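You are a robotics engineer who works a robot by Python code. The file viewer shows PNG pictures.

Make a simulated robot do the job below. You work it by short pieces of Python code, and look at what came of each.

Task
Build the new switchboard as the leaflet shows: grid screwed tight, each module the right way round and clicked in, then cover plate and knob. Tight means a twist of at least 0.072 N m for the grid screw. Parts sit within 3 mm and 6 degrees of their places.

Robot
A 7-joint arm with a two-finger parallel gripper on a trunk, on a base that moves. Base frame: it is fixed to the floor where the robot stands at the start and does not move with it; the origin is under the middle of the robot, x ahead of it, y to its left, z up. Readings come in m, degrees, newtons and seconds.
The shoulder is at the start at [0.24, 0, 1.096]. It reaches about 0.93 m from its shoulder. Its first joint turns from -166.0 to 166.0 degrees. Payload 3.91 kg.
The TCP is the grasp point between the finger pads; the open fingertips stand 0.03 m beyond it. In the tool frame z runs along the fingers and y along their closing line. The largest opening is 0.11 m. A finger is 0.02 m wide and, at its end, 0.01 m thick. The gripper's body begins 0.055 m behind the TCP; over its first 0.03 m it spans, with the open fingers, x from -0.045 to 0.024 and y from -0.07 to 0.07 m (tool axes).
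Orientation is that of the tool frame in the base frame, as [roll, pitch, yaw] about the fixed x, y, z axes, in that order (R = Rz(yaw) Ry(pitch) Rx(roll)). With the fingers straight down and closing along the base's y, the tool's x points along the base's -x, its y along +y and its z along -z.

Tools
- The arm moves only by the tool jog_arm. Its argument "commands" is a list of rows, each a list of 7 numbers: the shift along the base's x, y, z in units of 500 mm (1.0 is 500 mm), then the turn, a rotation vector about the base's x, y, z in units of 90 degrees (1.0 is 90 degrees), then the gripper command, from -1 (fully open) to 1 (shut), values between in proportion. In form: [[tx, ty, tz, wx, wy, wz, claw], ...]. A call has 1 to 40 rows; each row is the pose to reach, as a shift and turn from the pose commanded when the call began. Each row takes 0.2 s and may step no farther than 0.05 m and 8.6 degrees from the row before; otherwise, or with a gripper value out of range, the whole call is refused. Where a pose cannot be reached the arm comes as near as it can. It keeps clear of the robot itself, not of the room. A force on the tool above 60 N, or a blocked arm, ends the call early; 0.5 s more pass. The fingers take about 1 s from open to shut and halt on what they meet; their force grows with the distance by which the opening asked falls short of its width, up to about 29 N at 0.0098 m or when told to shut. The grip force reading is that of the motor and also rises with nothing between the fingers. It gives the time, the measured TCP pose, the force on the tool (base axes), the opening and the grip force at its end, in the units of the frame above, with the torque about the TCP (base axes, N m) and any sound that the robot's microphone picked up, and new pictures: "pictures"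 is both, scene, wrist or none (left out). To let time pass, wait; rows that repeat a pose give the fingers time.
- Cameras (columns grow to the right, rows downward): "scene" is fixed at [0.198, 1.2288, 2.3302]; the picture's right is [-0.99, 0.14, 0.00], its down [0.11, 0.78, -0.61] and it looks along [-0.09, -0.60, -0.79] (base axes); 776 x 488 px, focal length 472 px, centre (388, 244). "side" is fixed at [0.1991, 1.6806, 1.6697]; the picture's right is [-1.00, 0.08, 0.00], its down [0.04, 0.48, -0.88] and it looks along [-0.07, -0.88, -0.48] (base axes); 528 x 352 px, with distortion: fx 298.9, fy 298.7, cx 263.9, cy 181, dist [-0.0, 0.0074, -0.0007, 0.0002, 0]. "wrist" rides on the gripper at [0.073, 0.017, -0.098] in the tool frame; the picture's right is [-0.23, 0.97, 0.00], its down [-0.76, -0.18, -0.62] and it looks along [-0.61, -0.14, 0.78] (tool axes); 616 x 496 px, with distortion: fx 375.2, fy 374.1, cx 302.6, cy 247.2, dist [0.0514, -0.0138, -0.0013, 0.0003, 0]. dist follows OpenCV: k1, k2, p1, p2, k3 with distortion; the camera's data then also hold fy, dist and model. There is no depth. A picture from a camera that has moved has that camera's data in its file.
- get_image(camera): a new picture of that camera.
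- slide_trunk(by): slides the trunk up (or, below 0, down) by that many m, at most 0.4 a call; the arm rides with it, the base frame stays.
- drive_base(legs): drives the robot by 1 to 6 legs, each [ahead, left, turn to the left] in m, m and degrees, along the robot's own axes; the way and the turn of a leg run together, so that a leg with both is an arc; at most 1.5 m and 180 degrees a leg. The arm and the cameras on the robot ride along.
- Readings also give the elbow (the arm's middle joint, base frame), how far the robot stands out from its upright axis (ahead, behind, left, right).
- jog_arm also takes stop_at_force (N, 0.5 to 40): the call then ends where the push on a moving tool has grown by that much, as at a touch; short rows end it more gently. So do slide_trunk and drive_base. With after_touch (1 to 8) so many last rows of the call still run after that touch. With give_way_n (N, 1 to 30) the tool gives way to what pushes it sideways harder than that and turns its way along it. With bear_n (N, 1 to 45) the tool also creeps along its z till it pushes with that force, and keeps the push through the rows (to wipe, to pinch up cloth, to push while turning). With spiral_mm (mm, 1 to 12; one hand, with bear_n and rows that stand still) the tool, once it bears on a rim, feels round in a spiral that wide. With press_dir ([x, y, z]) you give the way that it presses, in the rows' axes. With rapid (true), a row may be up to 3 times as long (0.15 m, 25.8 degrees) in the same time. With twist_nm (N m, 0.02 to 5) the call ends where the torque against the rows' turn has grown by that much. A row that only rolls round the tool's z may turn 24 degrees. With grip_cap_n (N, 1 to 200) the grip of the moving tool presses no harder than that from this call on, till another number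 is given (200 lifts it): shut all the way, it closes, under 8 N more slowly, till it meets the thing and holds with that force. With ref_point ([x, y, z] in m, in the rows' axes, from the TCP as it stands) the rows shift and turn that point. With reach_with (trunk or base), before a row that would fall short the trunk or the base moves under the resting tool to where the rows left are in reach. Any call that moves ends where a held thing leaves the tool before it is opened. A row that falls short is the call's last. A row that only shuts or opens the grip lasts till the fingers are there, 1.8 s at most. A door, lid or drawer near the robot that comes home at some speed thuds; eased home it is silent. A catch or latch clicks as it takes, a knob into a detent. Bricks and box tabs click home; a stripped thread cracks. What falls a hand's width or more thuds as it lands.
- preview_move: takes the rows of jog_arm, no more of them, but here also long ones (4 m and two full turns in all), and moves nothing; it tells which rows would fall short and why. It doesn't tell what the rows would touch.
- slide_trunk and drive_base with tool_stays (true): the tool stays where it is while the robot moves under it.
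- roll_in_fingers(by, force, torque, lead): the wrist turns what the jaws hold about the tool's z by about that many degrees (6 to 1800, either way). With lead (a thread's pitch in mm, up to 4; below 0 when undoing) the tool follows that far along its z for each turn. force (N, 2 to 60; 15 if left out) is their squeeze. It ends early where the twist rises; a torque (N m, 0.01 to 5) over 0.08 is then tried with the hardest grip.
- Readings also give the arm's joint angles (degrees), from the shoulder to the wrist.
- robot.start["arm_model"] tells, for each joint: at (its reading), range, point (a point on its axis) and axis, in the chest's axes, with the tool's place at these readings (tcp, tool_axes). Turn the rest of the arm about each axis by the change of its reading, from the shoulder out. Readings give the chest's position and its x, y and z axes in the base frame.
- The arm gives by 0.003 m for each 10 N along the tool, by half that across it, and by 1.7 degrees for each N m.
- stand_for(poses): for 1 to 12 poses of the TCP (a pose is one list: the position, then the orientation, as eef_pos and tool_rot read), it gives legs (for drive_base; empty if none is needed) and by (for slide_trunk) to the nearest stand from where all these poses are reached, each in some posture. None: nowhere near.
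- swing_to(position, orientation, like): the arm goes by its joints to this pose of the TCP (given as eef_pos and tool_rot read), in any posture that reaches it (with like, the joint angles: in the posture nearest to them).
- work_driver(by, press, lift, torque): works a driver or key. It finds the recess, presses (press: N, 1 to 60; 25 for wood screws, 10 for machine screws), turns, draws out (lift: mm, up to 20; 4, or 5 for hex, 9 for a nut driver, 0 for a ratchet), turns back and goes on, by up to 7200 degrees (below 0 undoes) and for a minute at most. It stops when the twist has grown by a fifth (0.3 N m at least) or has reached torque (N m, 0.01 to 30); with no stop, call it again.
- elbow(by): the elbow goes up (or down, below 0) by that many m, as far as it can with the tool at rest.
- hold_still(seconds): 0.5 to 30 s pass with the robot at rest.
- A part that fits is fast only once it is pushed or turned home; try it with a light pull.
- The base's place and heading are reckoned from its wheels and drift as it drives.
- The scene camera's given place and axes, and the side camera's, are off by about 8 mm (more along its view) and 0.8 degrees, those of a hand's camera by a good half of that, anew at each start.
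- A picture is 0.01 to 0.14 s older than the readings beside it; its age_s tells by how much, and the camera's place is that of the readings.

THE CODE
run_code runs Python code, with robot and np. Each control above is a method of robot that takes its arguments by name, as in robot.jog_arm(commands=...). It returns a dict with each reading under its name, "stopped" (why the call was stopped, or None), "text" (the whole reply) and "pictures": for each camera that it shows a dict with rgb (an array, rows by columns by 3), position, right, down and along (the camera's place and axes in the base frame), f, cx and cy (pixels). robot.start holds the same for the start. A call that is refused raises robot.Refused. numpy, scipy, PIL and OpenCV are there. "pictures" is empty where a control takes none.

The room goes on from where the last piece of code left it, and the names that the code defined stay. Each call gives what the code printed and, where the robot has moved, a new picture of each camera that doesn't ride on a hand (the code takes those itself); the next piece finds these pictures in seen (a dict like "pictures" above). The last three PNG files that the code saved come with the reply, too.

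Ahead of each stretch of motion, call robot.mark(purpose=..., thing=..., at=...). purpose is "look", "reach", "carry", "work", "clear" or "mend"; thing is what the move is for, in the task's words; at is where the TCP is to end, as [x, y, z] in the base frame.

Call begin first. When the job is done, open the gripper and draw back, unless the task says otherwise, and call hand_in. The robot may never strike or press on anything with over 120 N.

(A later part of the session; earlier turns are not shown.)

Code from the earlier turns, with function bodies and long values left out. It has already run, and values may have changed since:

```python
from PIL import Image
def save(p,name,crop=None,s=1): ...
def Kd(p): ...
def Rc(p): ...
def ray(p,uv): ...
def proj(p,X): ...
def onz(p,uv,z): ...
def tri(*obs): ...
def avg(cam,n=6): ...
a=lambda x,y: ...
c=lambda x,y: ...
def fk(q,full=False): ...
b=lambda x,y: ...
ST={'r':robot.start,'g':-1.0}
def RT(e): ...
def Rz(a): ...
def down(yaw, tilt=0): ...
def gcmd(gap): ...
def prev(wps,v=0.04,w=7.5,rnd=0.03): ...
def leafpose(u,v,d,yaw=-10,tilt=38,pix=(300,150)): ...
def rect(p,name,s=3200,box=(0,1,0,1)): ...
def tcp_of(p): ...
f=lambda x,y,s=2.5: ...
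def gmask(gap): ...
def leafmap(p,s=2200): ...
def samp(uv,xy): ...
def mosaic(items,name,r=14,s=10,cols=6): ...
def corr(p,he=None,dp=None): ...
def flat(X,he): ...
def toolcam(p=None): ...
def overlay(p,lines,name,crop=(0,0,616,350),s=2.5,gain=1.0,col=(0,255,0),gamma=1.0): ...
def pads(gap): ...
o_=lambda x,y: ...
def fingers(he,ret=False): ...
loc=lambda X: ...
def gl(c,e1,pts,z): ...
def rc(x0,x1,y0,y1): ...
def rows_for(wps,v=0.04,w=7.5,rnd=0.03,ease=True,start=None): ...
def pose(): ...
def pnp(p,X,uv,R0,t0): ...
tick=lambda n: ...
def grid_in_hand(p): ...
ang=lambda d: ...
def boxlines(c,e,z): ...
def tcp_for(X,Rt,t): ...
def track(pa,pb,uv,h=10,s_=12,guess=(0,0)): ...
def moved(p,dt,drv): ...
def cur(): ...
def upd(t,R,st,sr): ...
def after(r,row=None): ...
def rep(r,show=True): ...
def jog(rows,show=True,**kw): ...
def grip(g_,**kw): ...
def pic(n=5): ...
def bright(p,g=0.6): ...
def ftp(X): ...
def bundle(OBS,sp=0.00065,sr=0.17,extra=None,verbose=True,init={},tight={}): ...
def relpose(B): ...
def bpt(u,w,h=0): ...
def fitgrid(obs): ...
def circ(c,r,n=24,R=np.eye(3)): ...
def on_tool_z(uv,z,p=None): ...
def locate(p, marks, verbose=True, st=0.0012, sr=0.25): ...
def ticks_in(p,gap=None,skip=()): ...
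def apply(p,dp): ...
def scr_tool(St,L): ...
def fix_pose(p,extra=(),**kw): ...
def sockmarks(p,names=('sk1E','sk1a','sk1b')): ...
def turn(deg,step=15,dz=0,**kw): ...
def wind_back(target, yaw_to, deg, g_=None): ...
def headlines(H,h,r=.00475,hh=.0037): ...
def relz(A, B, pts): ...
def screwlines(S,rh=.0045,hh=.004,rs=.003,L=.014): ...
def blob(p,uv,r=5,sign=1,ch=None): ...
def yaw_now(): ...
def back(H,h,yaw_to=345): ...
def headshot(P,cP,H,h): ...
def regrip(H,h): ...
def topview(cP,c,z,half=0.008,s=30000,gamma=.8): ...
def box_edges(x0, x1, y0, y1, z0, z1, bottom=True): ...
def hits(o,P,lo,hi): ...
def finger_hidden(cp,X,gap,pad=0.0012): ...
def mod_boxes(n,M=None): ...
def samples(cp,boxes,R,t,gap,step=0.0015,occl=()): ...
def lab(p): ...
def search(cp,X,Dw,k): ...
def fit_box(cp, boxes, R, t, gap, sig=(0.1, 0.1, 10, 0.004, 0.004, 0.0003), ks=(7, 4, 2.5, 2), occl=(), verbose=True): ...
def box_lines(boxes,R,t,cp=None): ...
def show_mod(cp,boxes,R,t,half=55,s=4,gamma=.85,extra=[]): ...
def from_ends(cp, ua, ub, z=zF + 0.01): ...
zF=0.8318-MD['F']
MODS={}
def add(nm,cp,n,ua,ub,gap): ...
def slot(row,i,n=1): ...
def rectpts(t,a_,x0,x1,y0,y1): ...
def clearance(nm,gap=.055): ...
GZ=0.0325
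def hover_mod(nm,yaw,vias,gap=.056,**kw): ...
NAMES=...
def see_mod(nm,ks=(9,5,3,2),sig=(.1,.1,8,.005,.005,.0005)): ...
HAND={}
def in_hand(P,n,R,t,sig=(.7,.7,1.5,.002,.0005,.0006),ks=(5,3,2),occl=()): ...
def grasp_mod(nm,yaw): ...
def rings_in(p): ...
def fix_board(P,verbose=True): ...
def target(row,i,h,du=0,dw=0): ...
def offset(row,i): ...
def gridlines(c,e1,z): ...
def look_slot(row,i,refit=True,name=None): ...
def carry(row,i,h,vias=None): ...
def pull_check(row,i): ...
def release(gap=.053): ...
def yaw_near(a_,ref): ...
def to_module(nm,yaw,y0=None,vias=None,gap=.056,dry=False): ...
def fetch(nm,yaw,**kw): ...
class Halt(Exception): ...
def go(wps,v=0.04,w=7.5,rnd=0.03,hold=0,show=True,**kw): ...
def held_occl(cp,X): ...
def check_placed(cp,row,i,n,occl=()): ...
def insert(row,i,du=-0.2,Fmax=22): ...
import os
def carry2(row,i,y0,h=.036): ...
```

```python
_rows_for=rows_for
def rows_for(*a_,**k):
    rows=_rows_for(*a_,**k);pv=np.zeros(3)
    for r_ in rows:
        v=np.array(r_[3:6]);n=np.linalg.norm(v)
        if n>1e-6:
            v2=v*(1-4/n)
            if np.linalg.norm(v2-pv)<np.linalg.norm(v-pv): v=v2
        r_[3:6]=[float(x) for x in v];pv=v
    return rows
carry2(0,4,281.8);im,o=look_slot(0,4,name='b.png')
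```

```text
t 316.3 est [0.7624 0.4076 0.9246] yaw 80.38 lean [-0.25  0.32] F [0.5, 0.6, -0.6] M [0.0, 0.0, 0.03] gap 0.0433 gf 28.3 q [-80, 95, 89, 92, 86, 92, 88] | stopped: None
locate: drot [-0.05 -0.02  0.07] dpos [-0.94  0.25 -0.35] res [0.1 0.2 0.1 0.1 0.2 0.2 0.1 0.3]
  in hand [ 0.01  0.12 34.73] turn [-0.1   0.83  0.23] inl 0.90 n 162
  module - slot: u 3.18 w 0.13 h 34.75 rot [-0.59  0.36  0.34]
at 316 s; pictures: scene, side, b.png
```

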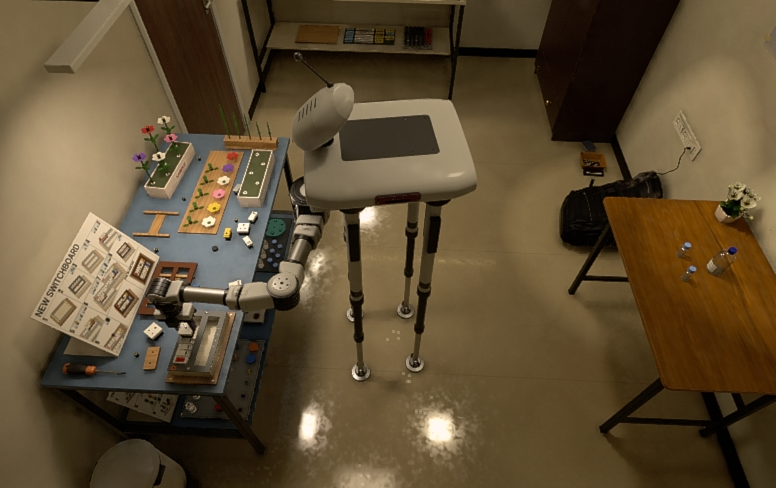

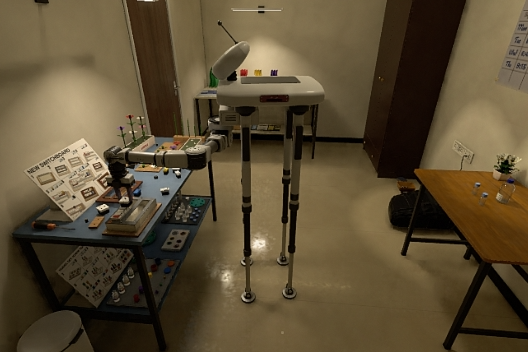

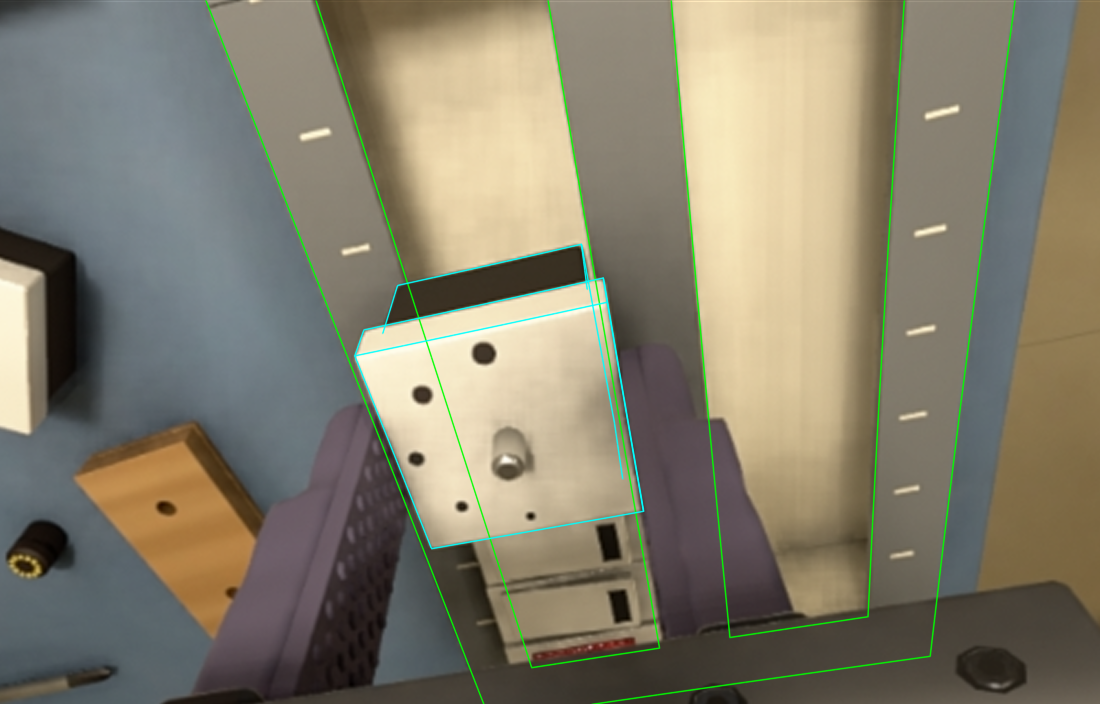

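```python
insert(0,4,du=0)
release()
if fetch('swA',102.8):
    carry2(0,6,102.8);im,o=look_slot(0,6,name='b.png')
os.remove('c.png')
```

```text
module - slot: u 3.18 w 0.13 h 34.75 rot [-0.59  0.36  0.34]
t 317.7 est [0.7617 0.4028 0.9058] yaw 79.83 lean [0.15 0.17] F [-0.2, 0.4, -0.1] M [0.01, 0.02, -0.01] gap 0.0433 gf 29.0 q [-80, 93, 90, 93, 87, 90, 87] | stopped: None
locate: drot [-0.01 -0.04  0.12] dpos [-0.52  0.15 -0.75] res [0.2 0.  0.3 0.1 0.1 0.2 0.2 0.2]
  module - slot: u -1.74 w -0.77 h 15.52 rot [-0.64 -0.06 -0.16]
t 320.0 est [0.7608 0.4046 0.89  ] yaw 80.01 lean [0.29 0.81] F [0.7, 5.2, 14.3] M [-0.13, 0.2, -0.03] gap 0.0433 gf 28.7 q [-80, 91, 90, 94, 90, 89, 87] | stopped: None
   > heard: snap
locate: drot [-0.12 -0.02  0.06] dpos [-0.46 -0.26  0.19] res [0.1 0.1 0.1 0.1 0.1 0.4 0.2]
  module - slot: u -0.18 w 0.26 h 0.68 rot [-0.09 -0.08 -0.05]
t 320.7 est [0.7609 0.4046 0.89  ] yaw 80.01 lean [0.26 0.82] F [-1.7, 5.0, -8.0] M [0.07, 0.02, 0.02] gap 0.0433 gf 29.4 q [-80, 91, 90, 94, 90, 89, 87] | stopped: None
locate: drot [-0.09  0.01  0.06] dpos [-0.54 -0.29  0.24] res [0.1 0.  0.1 0.1 0.1 0.4 0.3]
  module - slot: u -0.18 w 0.28 h 0.72 rot [-0.07 -0.02 -0.05]
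t 324.6 est [0.6285 0.2021 0.8773] yaw 102.49 lean [-0.09 -0.03] F [0.5, 0.0, -0.2] M [-0.03, -0.02, -0.01] gap 0.0566 gf 0.1 q [-85, 92, 93, 135, 90, 86, 27] | stopped: None
 fit: n 170 inl 0.98 d [-0.48 -1.35  0.43] rot [-0.01 -0.01 -0.3 ]
  swA [0.6303 0.2041 0.822 ] heading 12.5 in tool [-1.54 -2.33 55.35]
 fit: n 172 inl 0.98 d [0.01 0.19 0.5 ] rot [-0.02  0.01 -0.15]
  swA [0.6303 0.2043 0.822 ] heading 12.3 in tool [ 1.17  1.39 34.53]
t 326.9 est [0.6326 0.2052 0.8559] yaw 102.38 lean [-0.1  -0.07] F [-0.3, 0.2, 0.0] M [0.05, 0.01, 0.01] gap 0.0433 gf 29.0 q [-85, 91, 96, 134, 94, 85, 28] | stopped: None
  in hand [ 0.19  0.18 34.48] turn [-0.03  0.03 -0.02] inl 0.99 n 144
t 328.9 est [0.7576 0.3726 0.927 ] yaw 79.98 lean [-0.02  0.09] F [-0.4, 0.4, -0.6] M [0.0, -0.02, -0.02] gap 0.0433 gf 28.8 q [-80, 93, 88, 98, 86, 92, 82] | stopped: None
locate: drot [-0.11 -0.08  0.08] dpos [-1.34  0.43 -0.75] res [0.2 0.2 0.  0.1 0.2 0.1 0.3 0.5 1.1]
  in hand [ 0.08  0.16 34.7 ] turn [0.05 0.17 0.02] inl 0.94 n 143
  module - slot: u 1.75 w -1.11 h 36.74 rot [-0.18 -0.11  0.16]
at 329 s; pictures: scene, side, a.png, b.png
```

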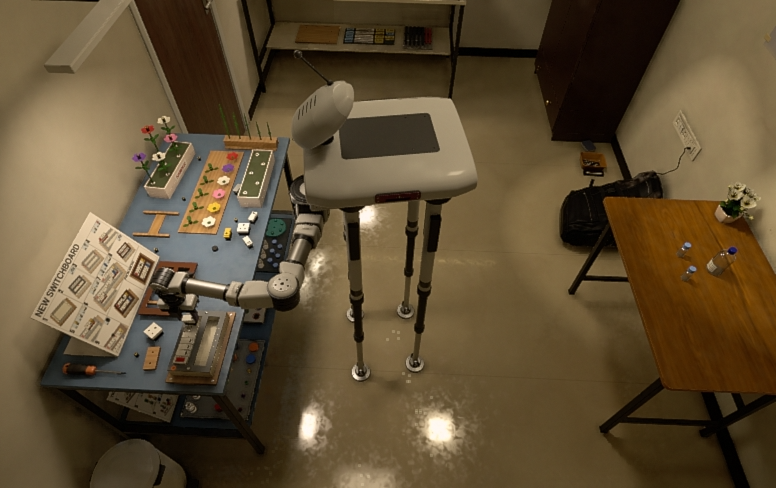

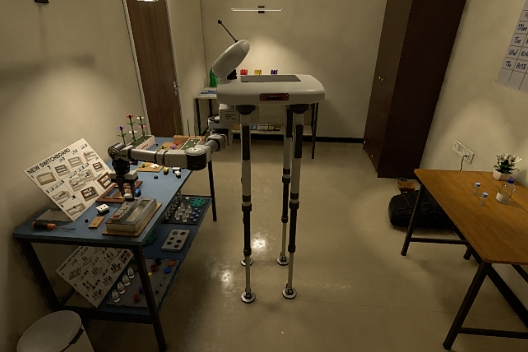

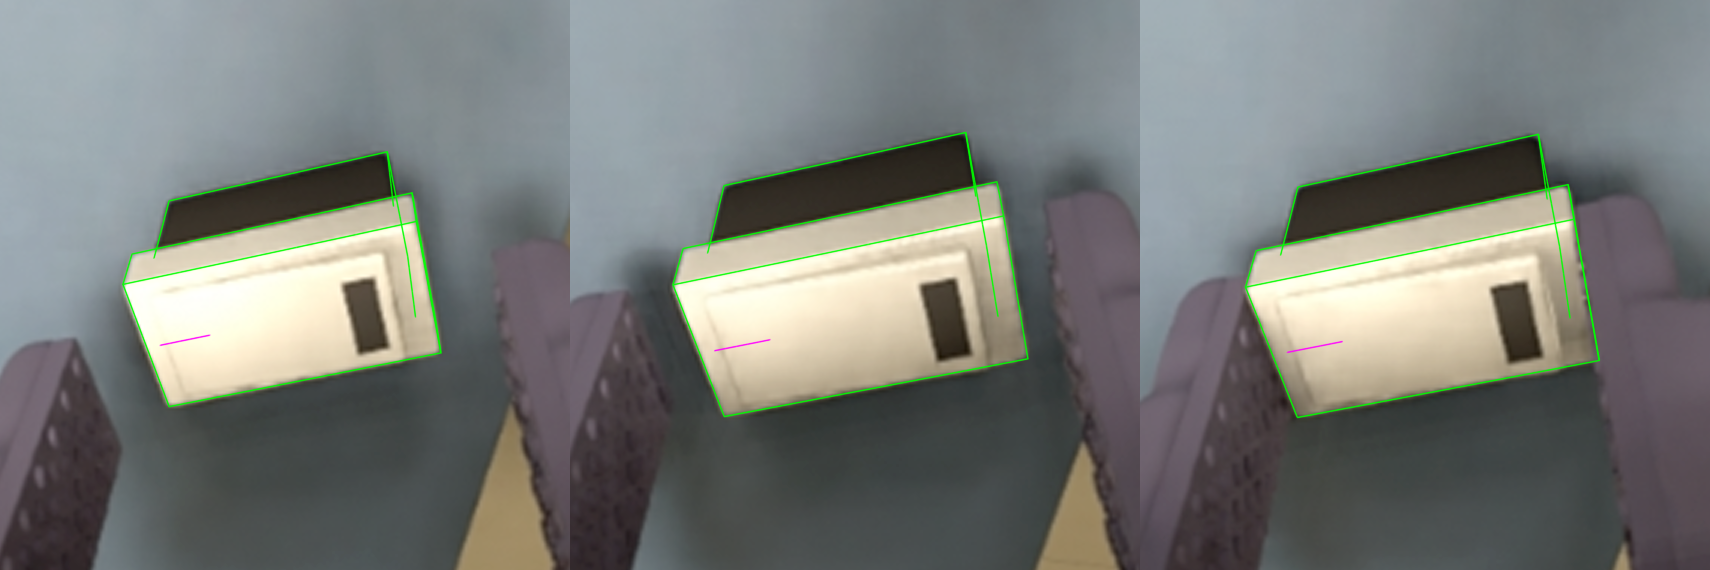

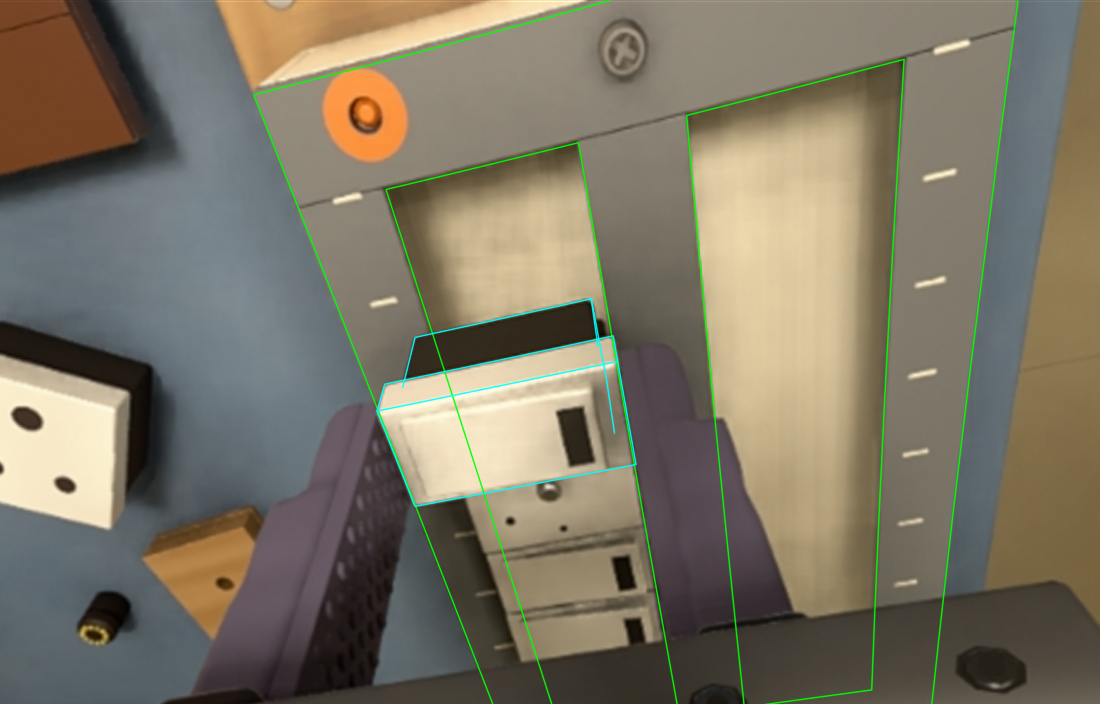

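```python
insert(0,6,du=0)
release()
im,inf=to_module('yellow',-10)
Py=pic(4);cpy=corr(Py);L=[]
for k in('yellow','sk2','swF','swE'): t,a_,n=MODS[k];L+=box_lines(mod_boxes(n),Rz(a_),t,cpy)
overlay(cpy,L,'a.png');os.remove('c.png')
```

```text
module - slot: u 1.75 w -1.11 h 36.74 rot [-0.18 -0.11  0.16]
t 330.4 est [0.7533 0.3716 0.9057] yaw 80.11 lean [0.06 0.27] F [-0.1, 2.0, 1.9] M [0.17, -0.03, -0.05] gap 0.0433 gf 28.7 q [-80, 92, 89, 99, 88, 90, 82] | stopped: None
locate: drot [-0.15 -0.15  0.03] dpos [ 0.08 -0.53 -0.22] res [0.3 0.3 0.1 0.2 0.2 0.1 0.2 1.3]
  module - slot: u -0.68 w 1.37 h 16.01 rot [-0.01 -0.23  0.23]
t 332.7 est [0.755  0.3717 0.8901] yaw 79.79 lean [0.16 0.48] F [4.1, 3.8, 16.6] M [0.13, -0.09, 0.01] gap 0.0433 gf 29.1 q [-80, 91, 91, 98, 90, 89, 82] | stopped: None
   > heard: snap
locate: drot [-0.09 -0.11 -0.03] dpos [-0.24 -1.1   0.06] res [0.1 0.3 0.  0.3 0.3 0.3 1.2]
  module - slot: u -0.64 w -0.12 h 0.70 rot [ 0.25 -0.24 -0.15]
t 333.4 est [0.7561 0.3715 0.8903] yaw 79.69 lean [-0.17  0.29] F [1.2, 3.5, -6.0] M [0.18, -0.11, 0.01] gap 0.0433 gf 29.4 q [-80, 91, 91, 98, 89, 89, 82] | stopped: None
locate: drot [-0.07 -0.08  0.05] dpos [-0.94 -0.68 -0.18] res [0.1 0.3 0.1 0.1 0.2 0.2 1.2]
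  module - slot: u -0.53 w -0.25 h 0.61 rot [ 0.03  0.08 -0.16]
t 337.9 est [ 0.6751 -0.0503  0.8794] yaw -9.81 lean [-0.08  0.27] F [-0.2, -0.2, 0.9] M [0.04, -0.02, 0.01] gap 0.0564 gf 0.0 q [-40, 90, 92, 124, 91, 88, 105] | stopped: None
 fit: n 162 inl 0.93 d [ 0.47  1.6  -0.15] rot [-0.01  0.    3.49]
  yellow [ 0.6775 -0.0494  0.8214] heading -96.5 in tool [-2.34  1.02 58.04]
at 338 s; pictures: scene, side, a.png
```

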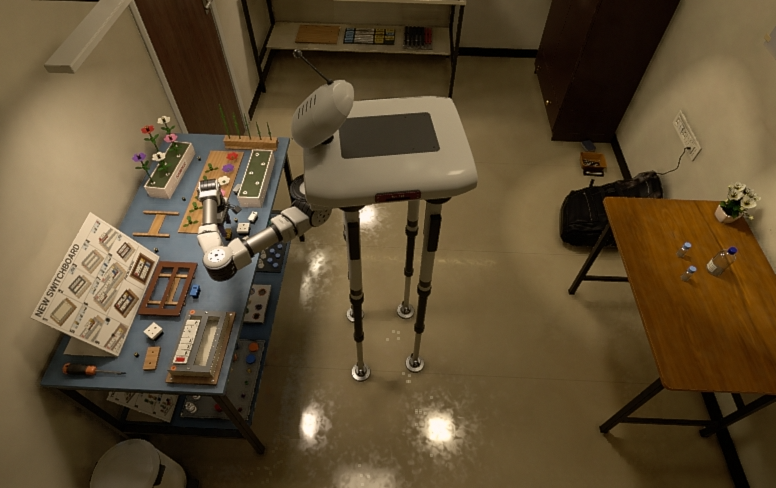

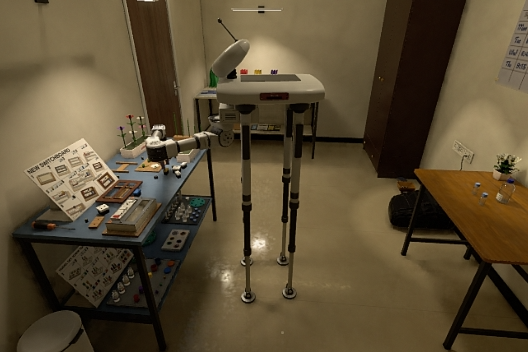

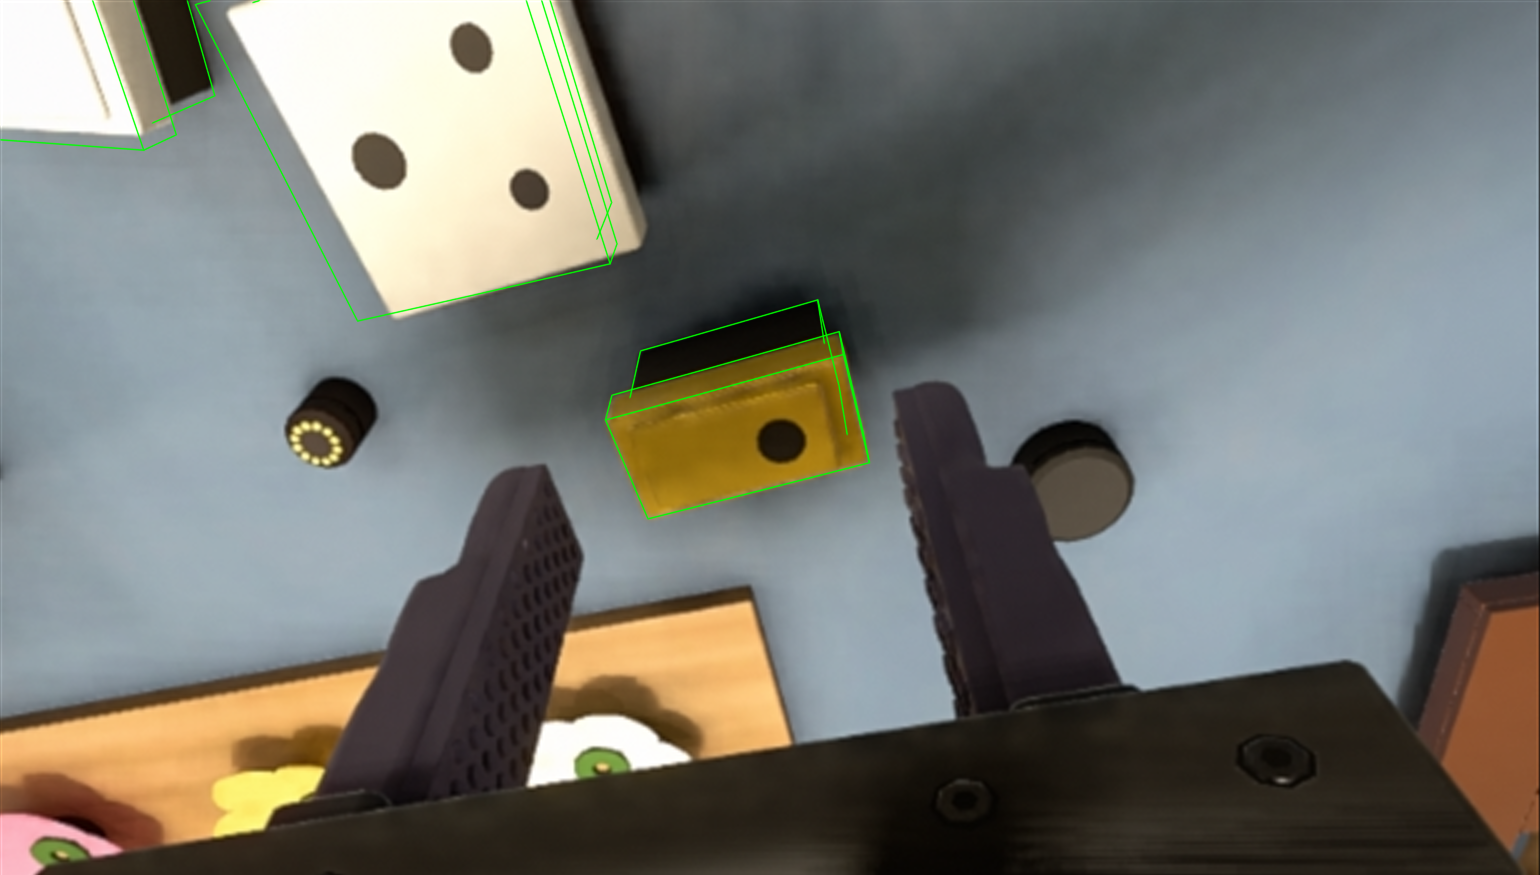

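```python
import inspect
R,t,inf=fit_box(cpy,mod_boxes(2),Rz(-98),np.array([0.613,-0.068,zF]),0.056,sig=(.1,.1,8,.005,.005,.0005),ks=(9,5,3,2))
print(t,ang(R[:,0]),inf)
im=show_mod(cpy,mod_boxes(2),R,t,120,3)
Image.fromarray(im).save('a.png')
if inf['q']>0.6: MODS['sk2']=(t,ang(R[:,0]),2)
print(clearance('yellow'),clearance('swF'),clearance('sk2'),clearance('swE'))
print(ST['r']['text'])
```

```text
fit: n 106 inl 1.00 d [ 1.64 -1.36  0.04] rot [0.03 0.   1.18]
[ 0.6146 -0.0694  0.8216] -96.8199727876982 {'q': 1.0, 'n': 106, 'edges': {(0, 1): 0.0, (0, 2): -0.3, (0, 3): 0.0, (0, 6): 0.4, (0, 9): -0.4}}
{} {'sk2': np.float64(0.3)} {'swF': np.float64(4.7), 'swE': np.float64(12.0)} {'sk2': np.float64(8.9)}
time_s: 337.9
eef_pos: [0.6751, -0.0504, 0.8795]
tool_rot: [179.7, -0.1, 170.2]
force: [-0.2, -0.2, 0.9]
moment: [0.04, -0.02, 0.01]
finger_gap: 0.0564
gripper_force: 0.0
joint angles: [-39.7, 90.2, 92.2, 124.1, 91.0, 88.3, 105.4]
elbow: [0.6039, 0.3054, 1.0967]
joints allow a turn about the tool's z of: [60.0, -280.0]
trunk travel left (down, up): [-0.609, 0.073]
robot x, y, heading: [0.064, 0.1024, 0.0]
stands out: [0.657, 0.34, 0.34, 0.34]
chest position: [0.2052, 0.1019, 1.0982]
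chest axes: [[1.0, -0.0009, 0.0], [0.0009, 1.0, 0.0], [0.0, 0.0, 1.0]]
at 338 s; pictures: a.png
```

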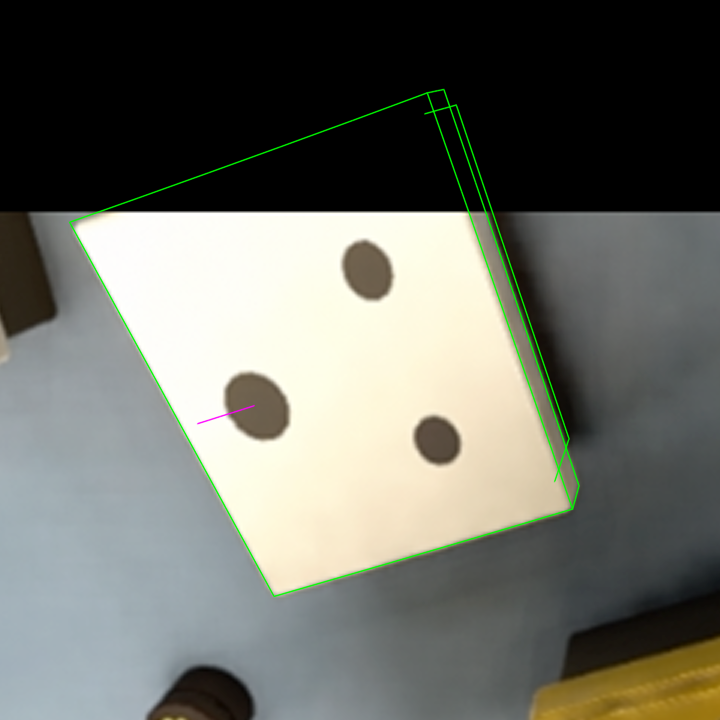

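```python
robot.mark(purpose='reach',thing=NAMES['yellow'],at=(MODS['yellow'][0]+[0,0,GZ]).tolist())
ims=grasp_mod('yellow',-6.5)
Image.fromarray(np.hstack(ims)).save('a.png')
print(ST['g'],ST['r']['finger_gap'],HAND)
if ST['g']>0.9:
    carry2(0,7,-6.5); im,o=look_slot(0,7,name='b.png'); print(o)
```

```text
fit: n 154 inl 0.86 d [ 1.21  0.03 -0.13] rot [-0.01  0.   -0.19]
  yellow [ 0.6787 -0.0494  0.8214] heading -96.7 in tool [ 0.71  1.18 31.19]
t 340.2 est [ 0.6793 -0.0507  0.8526] yaw -7.12 lean [-0.1   0.13] F [0.2, -0.2, -0.2] M [-0.02, 0.02, 0.0] gap 0.0432 gf 29.5 q [-40, 88, 96, 123, 94, 86, 103] | stopped: None
   > mean force: [0.17, -0.29, -0.12]
  in hand [ 0.74  0.02 31.54] turn [ 0.19 -0.06  0.61] inl 0.88 n 123
1.0 0.0432 {'R0': array([[ 0., -1.,  0.],
       [-1., -0.,  0.],
       [ 0.,  0., -1.]]), 'n': 1, 'nm': 'yellow', 'R': array([[ 0.0107, -0.9999,  0.001 ],
       [-0.9999, -0.0107,  0.0034],
       [-0.0034, -0.001 , -1.    ]]), 't': array([0.0007, 0.    , 0.0315])}
t 343.4 est [0.749  0.3485 0.9243] yaw 80.33 lean [0.1  0.16] F [-0.2, -0.1, -0.4] M [-0.01, 0.03, -0.02] gap 0.0432 gf 29.2 q [-80, 94, 88, 102, 86, 92, 78] | stopped: None
locate: drot [-0.03 -0.1   0.09] dpos [-0.42 -0.78 -0.29] res [0.2 0.2 0.3 0.4 0.1 0.1 0.7]
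  in hand [ 0.69  0.05 31.57] turn [0.27 0.29 0.51] inl 0.92 n 144
  module - slot: u -2.43 w 1.90 h 37.68 rot [-0.13 -0.45  0.02]
[-2.4255  1.9014 37.6768]
at 343 s; pictures: scene, side, a.png, b.png
```

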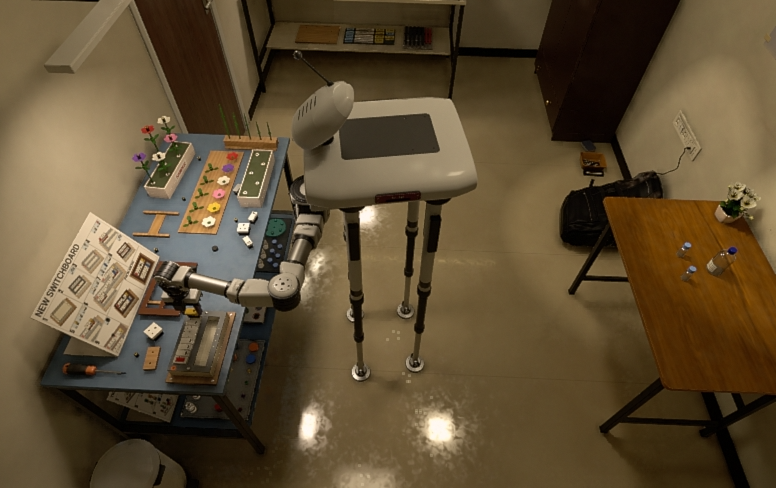

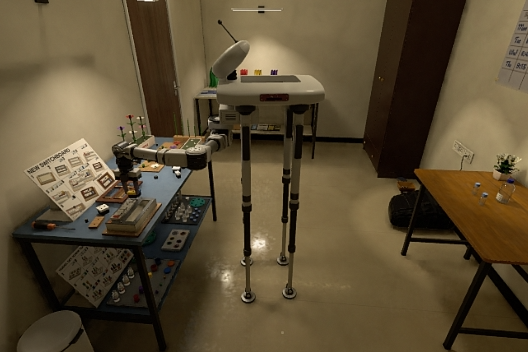

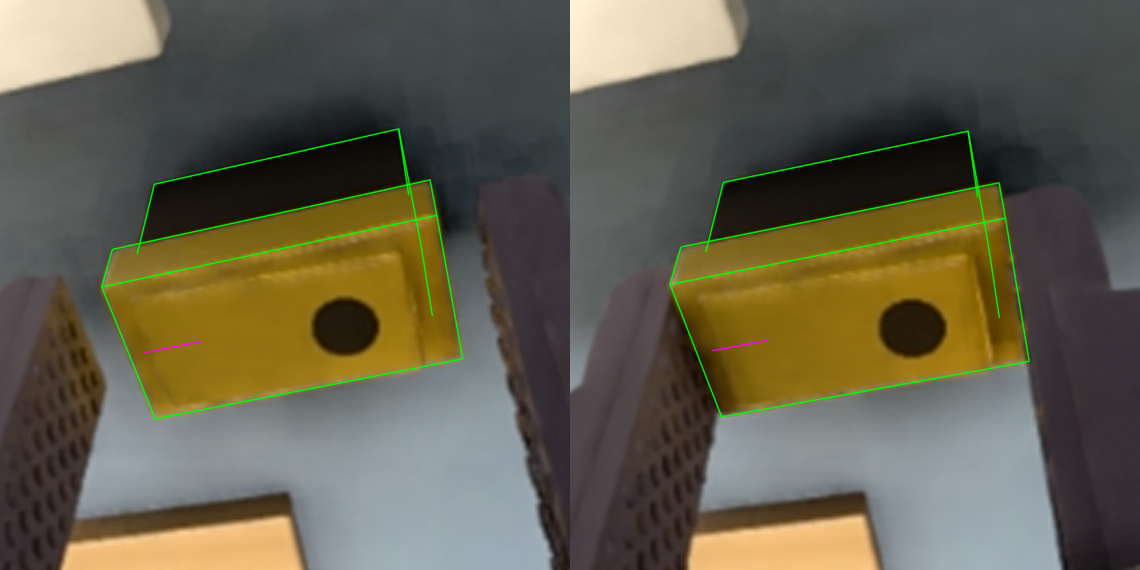

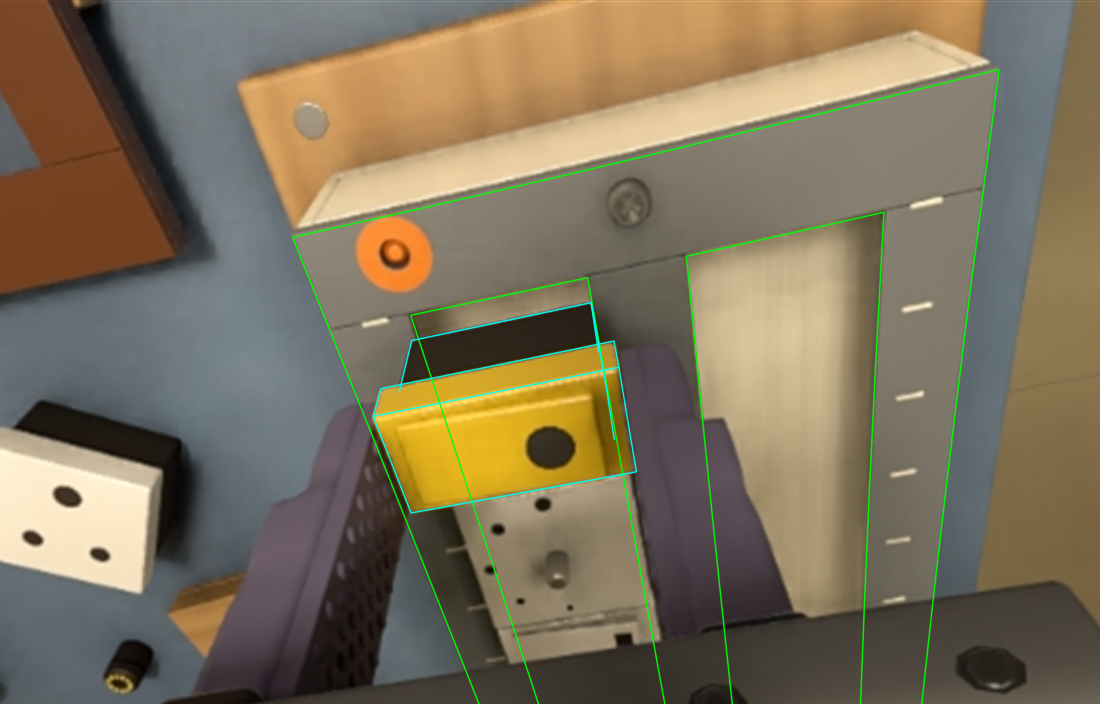

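```python
insert(0,7,du=0); P=release()
print(check_placed(fix_board(P,False),0,7,1) if True else '')
```

```text
module - slot: u -2.43 w 1.90 h 37.68 rot [-0.13 -0.45  0.02]
t 345.4 est [0.7521 0.3504 0.9009] yaw 80.18 lean [-0.23 -0.23] F [-1.3, -3.1, 1.2] M [-0.14, 0.03, -0.01] gap 0.0432 gf 29.2 q [-80, 92, 90, 101, 88, 90, 79] | stopped: stopped in row 6: the force on the tool changed by as much as was asked; the commanded pose now lies on the row's line, as far along as the tool got
   > stopped in row 6: the force on the tool changed by as much as was asked; the commanded pose now lies on the row's line, as far along as the tool got
locate: drot [-0.   -0.08  0.14] dpos [-0.17 -0.1   0.16] res [0.5 0.1 0.5 0.2 0.  0.5]
  module - slot: u 0.44 w -0.82 h 14.67 rot [-0.55 -0.16 -0.07]
t 347.6 est [0.7523 0.3491 0.8878] yaw 80.18 lean [-0.24  0.29] F [-1.5, -2.1, 11.6] M [-0.14, 0.07, 0.05] gap 0.0432 gf 29.7 q [-80, 91, 91, 101, 89, 89, 78] | stopped: None
   > heard: snap
locate: drot [ 0.   -0.13  0.09] dpos [-0.83  0.98 -0.73] res [0.2 0.1 0.1 0.1 0.2]
  module - slot: u 0.42 w -0.42 h 0.70 rot [-0.03 -0.11 -0.12]
t 348.3 est [0.7525 0.3494 0.8877] yaw 80.16 lean [-0.34  0.3 ] F [-0.9, -2.8, -4.1] M [-0.13, -0.01, 0.01] gap 0.0432 gf 29.3 q [-80, 91, 91, 101, 89, 89, 78] | stopped: None
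locate: drot [-0.01 -0.13  0.08] dpos [-0.9   0.64 -0.57] res [0.2 0.2 0.4 0.1 0.2]
  module - slot: u 0.40 w -0.45 h 0.74 rot [-0.05 -0.02 -0.15]
  placed (0, 7) u 0.48 w -0.48 h 0.57 [ 0.1  -0.12 -0.11] inl 0.96 n 127
None
at 350 s; pictures: scene, side, c.png
```

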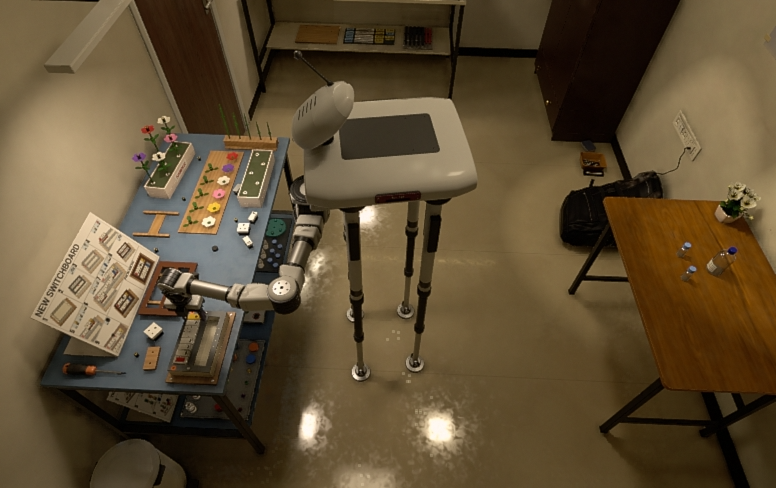

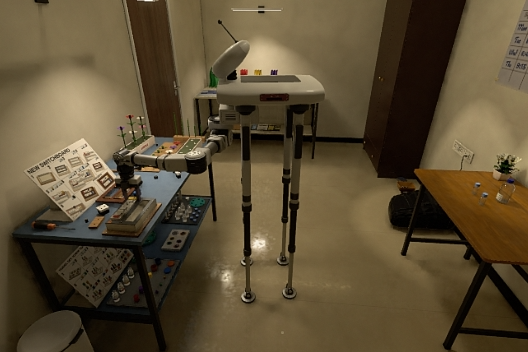

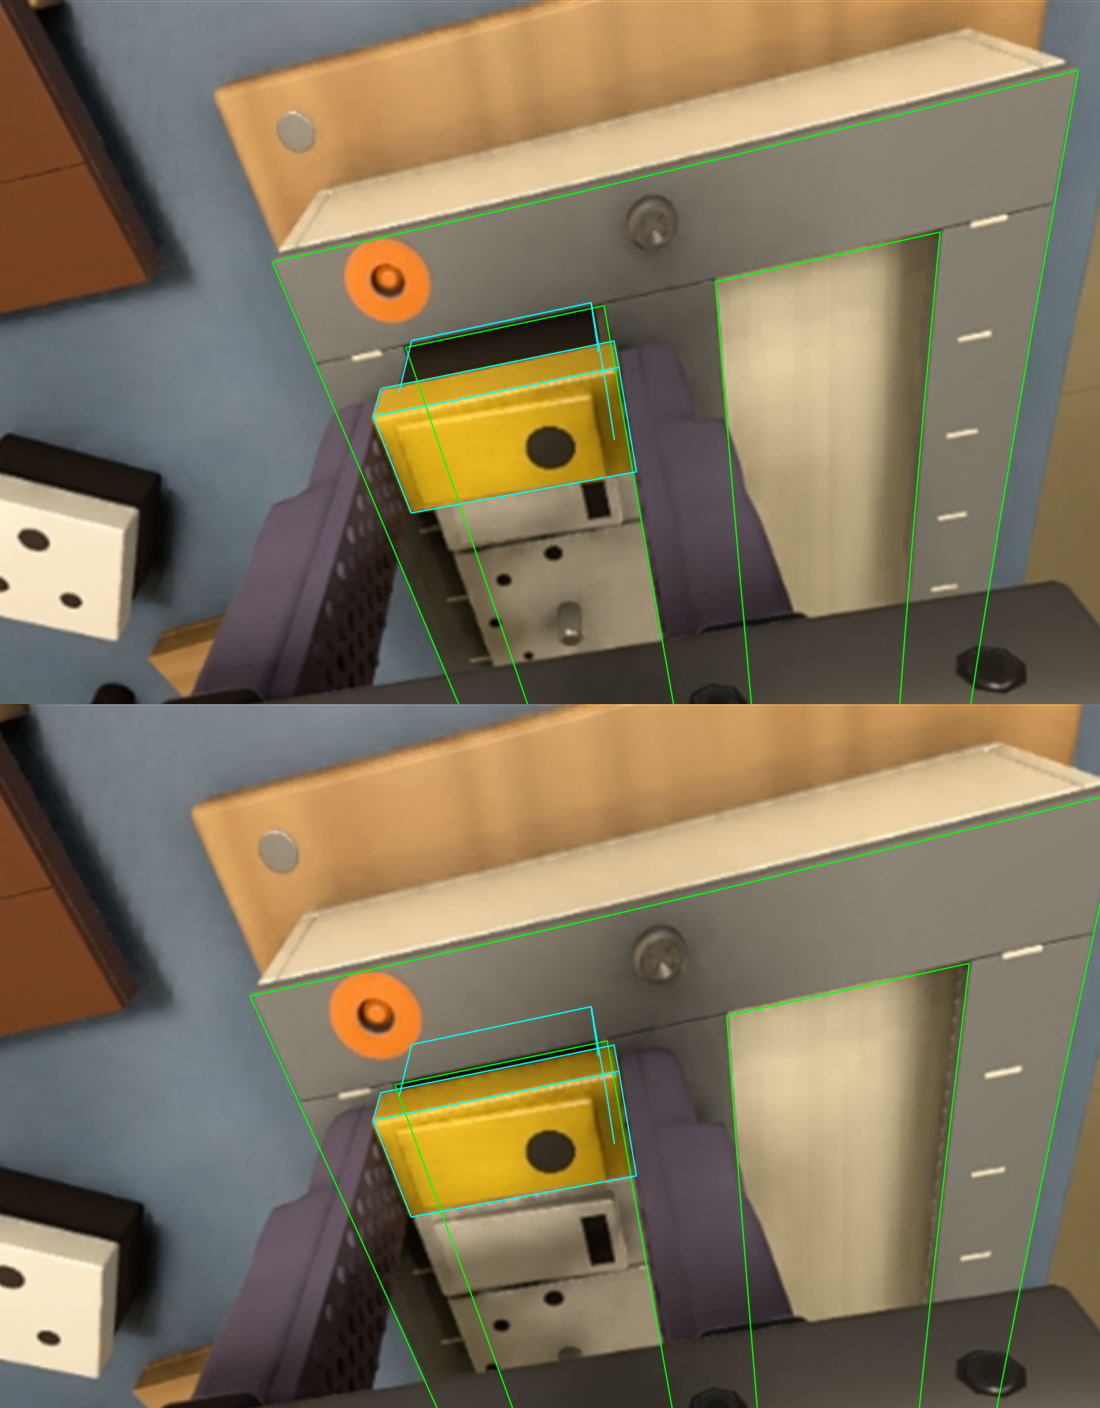

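```python
Image.fromarray(P['rgb'].astype(np.uint8)).resize((1540,1240),Image.LANCZOS).save('a.png')
print(ST['r']['finger_gap'])
```

```text
0.0531
at 350 s; pictures: a.png
```

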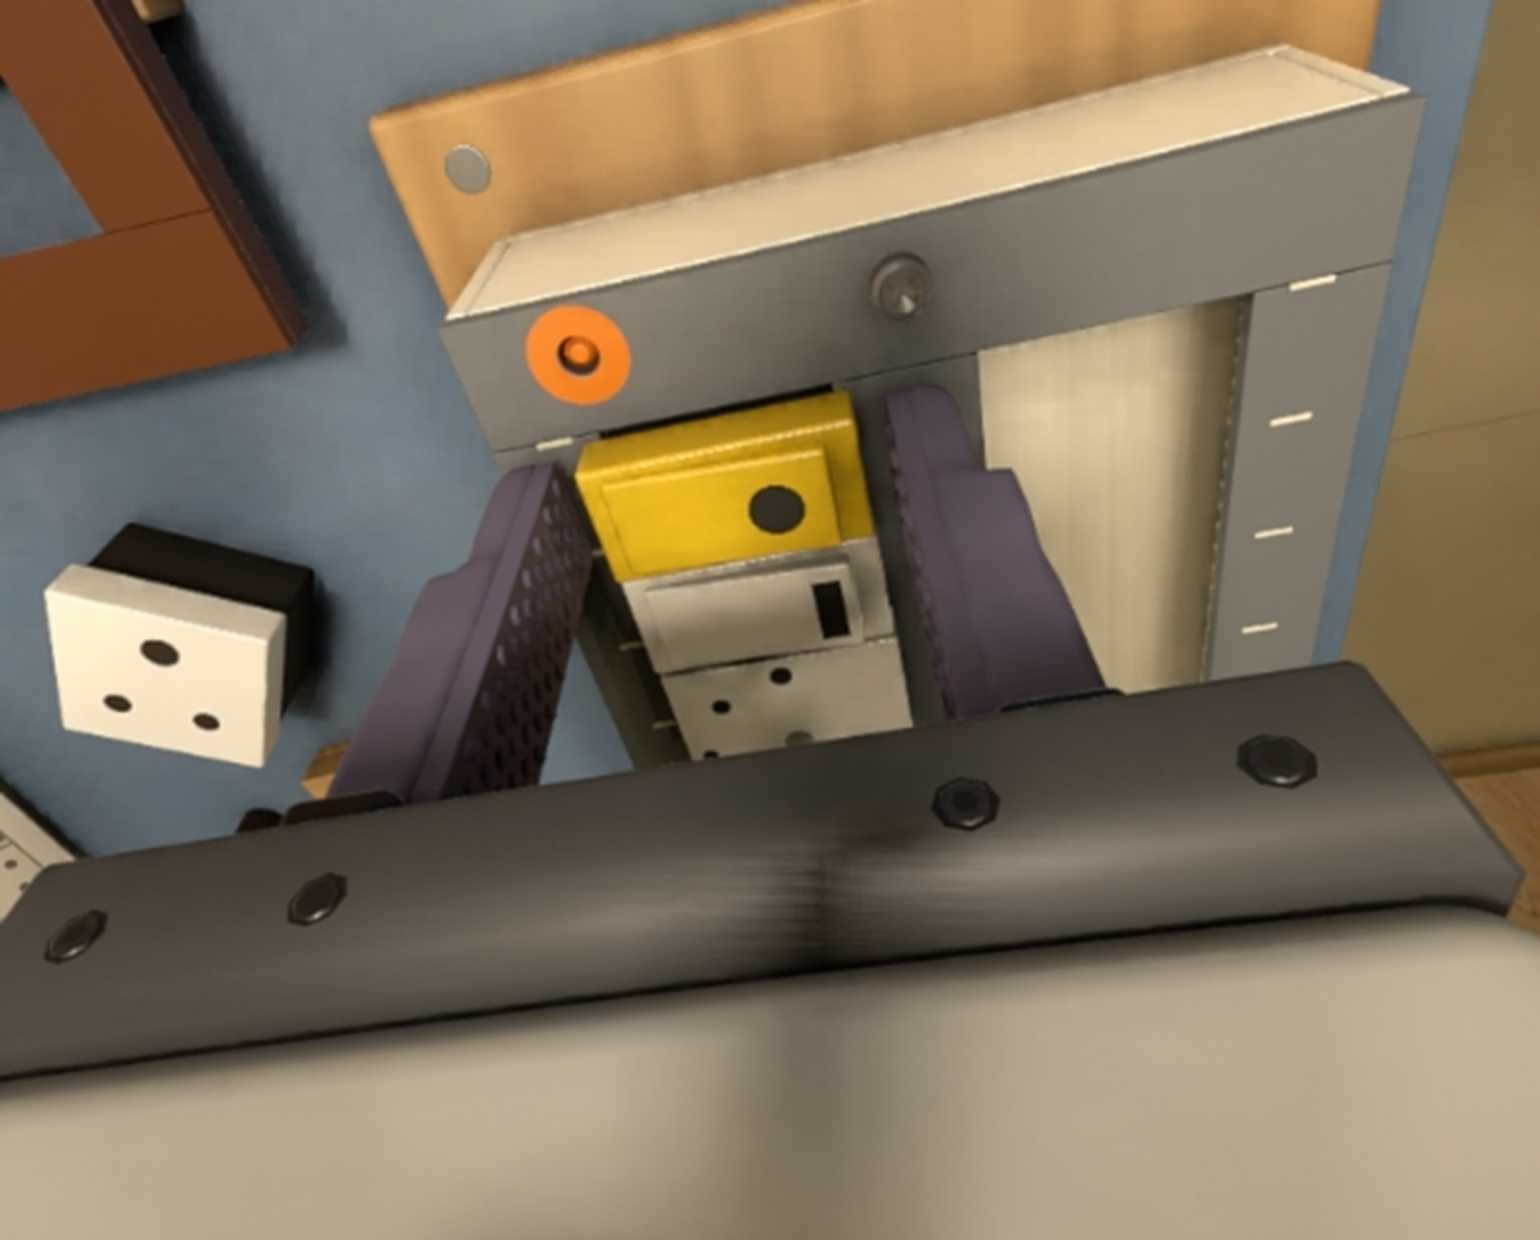

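```python
for nm,y in [('swE',29.9),('swE',209.9),('sk2',-6.8),('sk2',173.2),('swF',154.5),('grey',150),('grey',-30),('sk1',137.6),('sk1',-42.4),('blue',-11.3),('blue',168.7)]:
    print('==',nm,y)
    try: to_module(nm,y,dry=True)
    except Exception as e: print('ERR',e)
```

```text
== swE 29.9
13 rows: every row is in reach
== swE 209.9
19 rows: every row is in reach
== sk2 -6.8
14 rows: every row is in reach
== sk2 173.2
15 rows: every row is in reach
== swF 154.5
16 rows: every row is in reach
== grey 150
19 rows: every row is in reach
== grey -30
19 rows: every row is in reach
== sk1 137.6
10 rows: every row is in reach
== sk1 -42.4
18 rows: would fall short: row 13, 14, 15, 16, 17, 18 (row 13: joint 7 at its end (1 is at the shoulder); short by 0.013 m and 10.0 degrees; another posture of the arm reaches the last pose; with reach_with the robot looks for a place from which the rows are in reach)
== blue -11.3
15 rows: every row is in reach
== blue 168.7
14 rows: every row is in reach
at 350 s; pictures: scene, side
```

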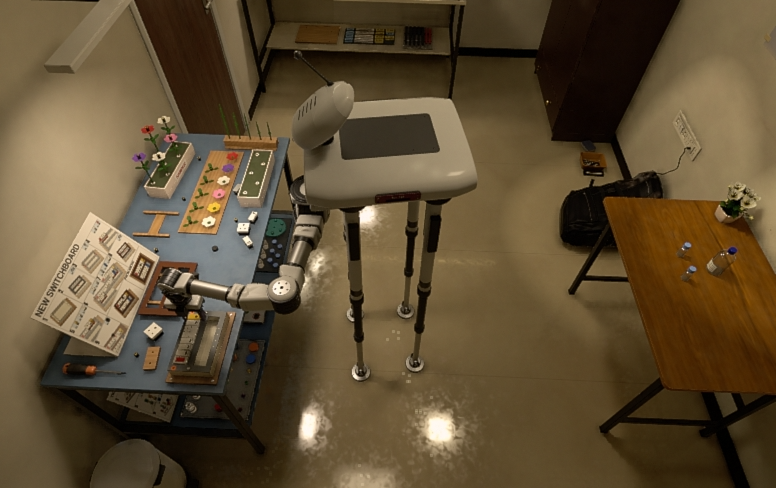

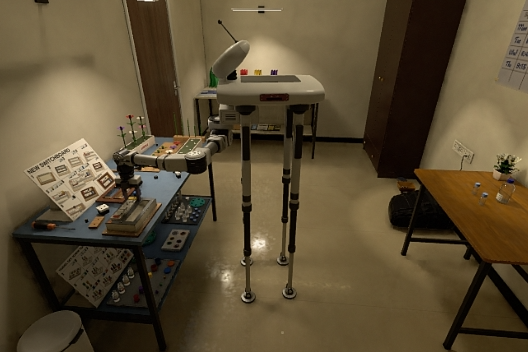

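```python
if fetch('swE',29.9):
    carry2(1,0,29.9); im,o=look_slot(1,0,name='b.png')
```

```text
t 352.8 est [0.5952 0.0044 0.8786] yaw 29.91 lean [0.13 0.29] F [0.2, 0.5, 0.0] M [-0.01, 0.03, 0.03] gap 0.0564 gf 0.1 q [-52, 93, 93, 141, 90, 86, 61] | stopped: None
 fit: n 159 inl 1.00 d [-0.21  0.97  0.14] rot [-0.01 -0.01 -0.23]
  swE [0.5947 0.0032 0.8217] heading -60.4 in tool [ 1.27 -1.01 56.95]
 fit: n 164 inl 0.99 d [ 0.21 -0.49  0.1 ] rot [-0.01 -0.   -0.15]
  swE [0.5949 0.0027 0.8216] heading -60.5 in tool [-0.47  0.03 33.6 ]
t 354.9 est [0.5945 0.0025 0.8552] yaw 29.46 lean [ 0.04 -0.18] F [-0.7, -0.4, 0.9] M [-0.03, -0.04, 0.0] gap 0.0431 gf 29.0 q [-52, 91, 97, 141, 95, 85, 61] | stopped: None
   > mean force: [-0.07, -0.07, 0.07]
  in hand [-0.51 -0.05 34.04] turn [-0.08  0.08  0.05] inl 0.95 n 123
t 358.6 est [0.717  0.5171 0.9236] yaw 80.01 lean [-0.09 -0.11] F [0.5, -0.6, -0.2] M [0.01, -0.02, 0.03] gap 0.0431 gf 29.1 q [-87, 93, 88, 83, 87, 93, 104] | stopped: None
locate: drot [ 0.04  0.01 -0.05] dpos [0.04 0.66 0.46] res [0.1 0.1]
  in hand [-0.6   0.19 34.01] turn [-0.06  0.36  0.17] inl 0.90 n 131
  module - slot: u 2.17 w 0.40 h 35.22 rot [-0.45  0.14 -0.09]
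at 359 s; pictures: scene, side, a.png, b.png
```

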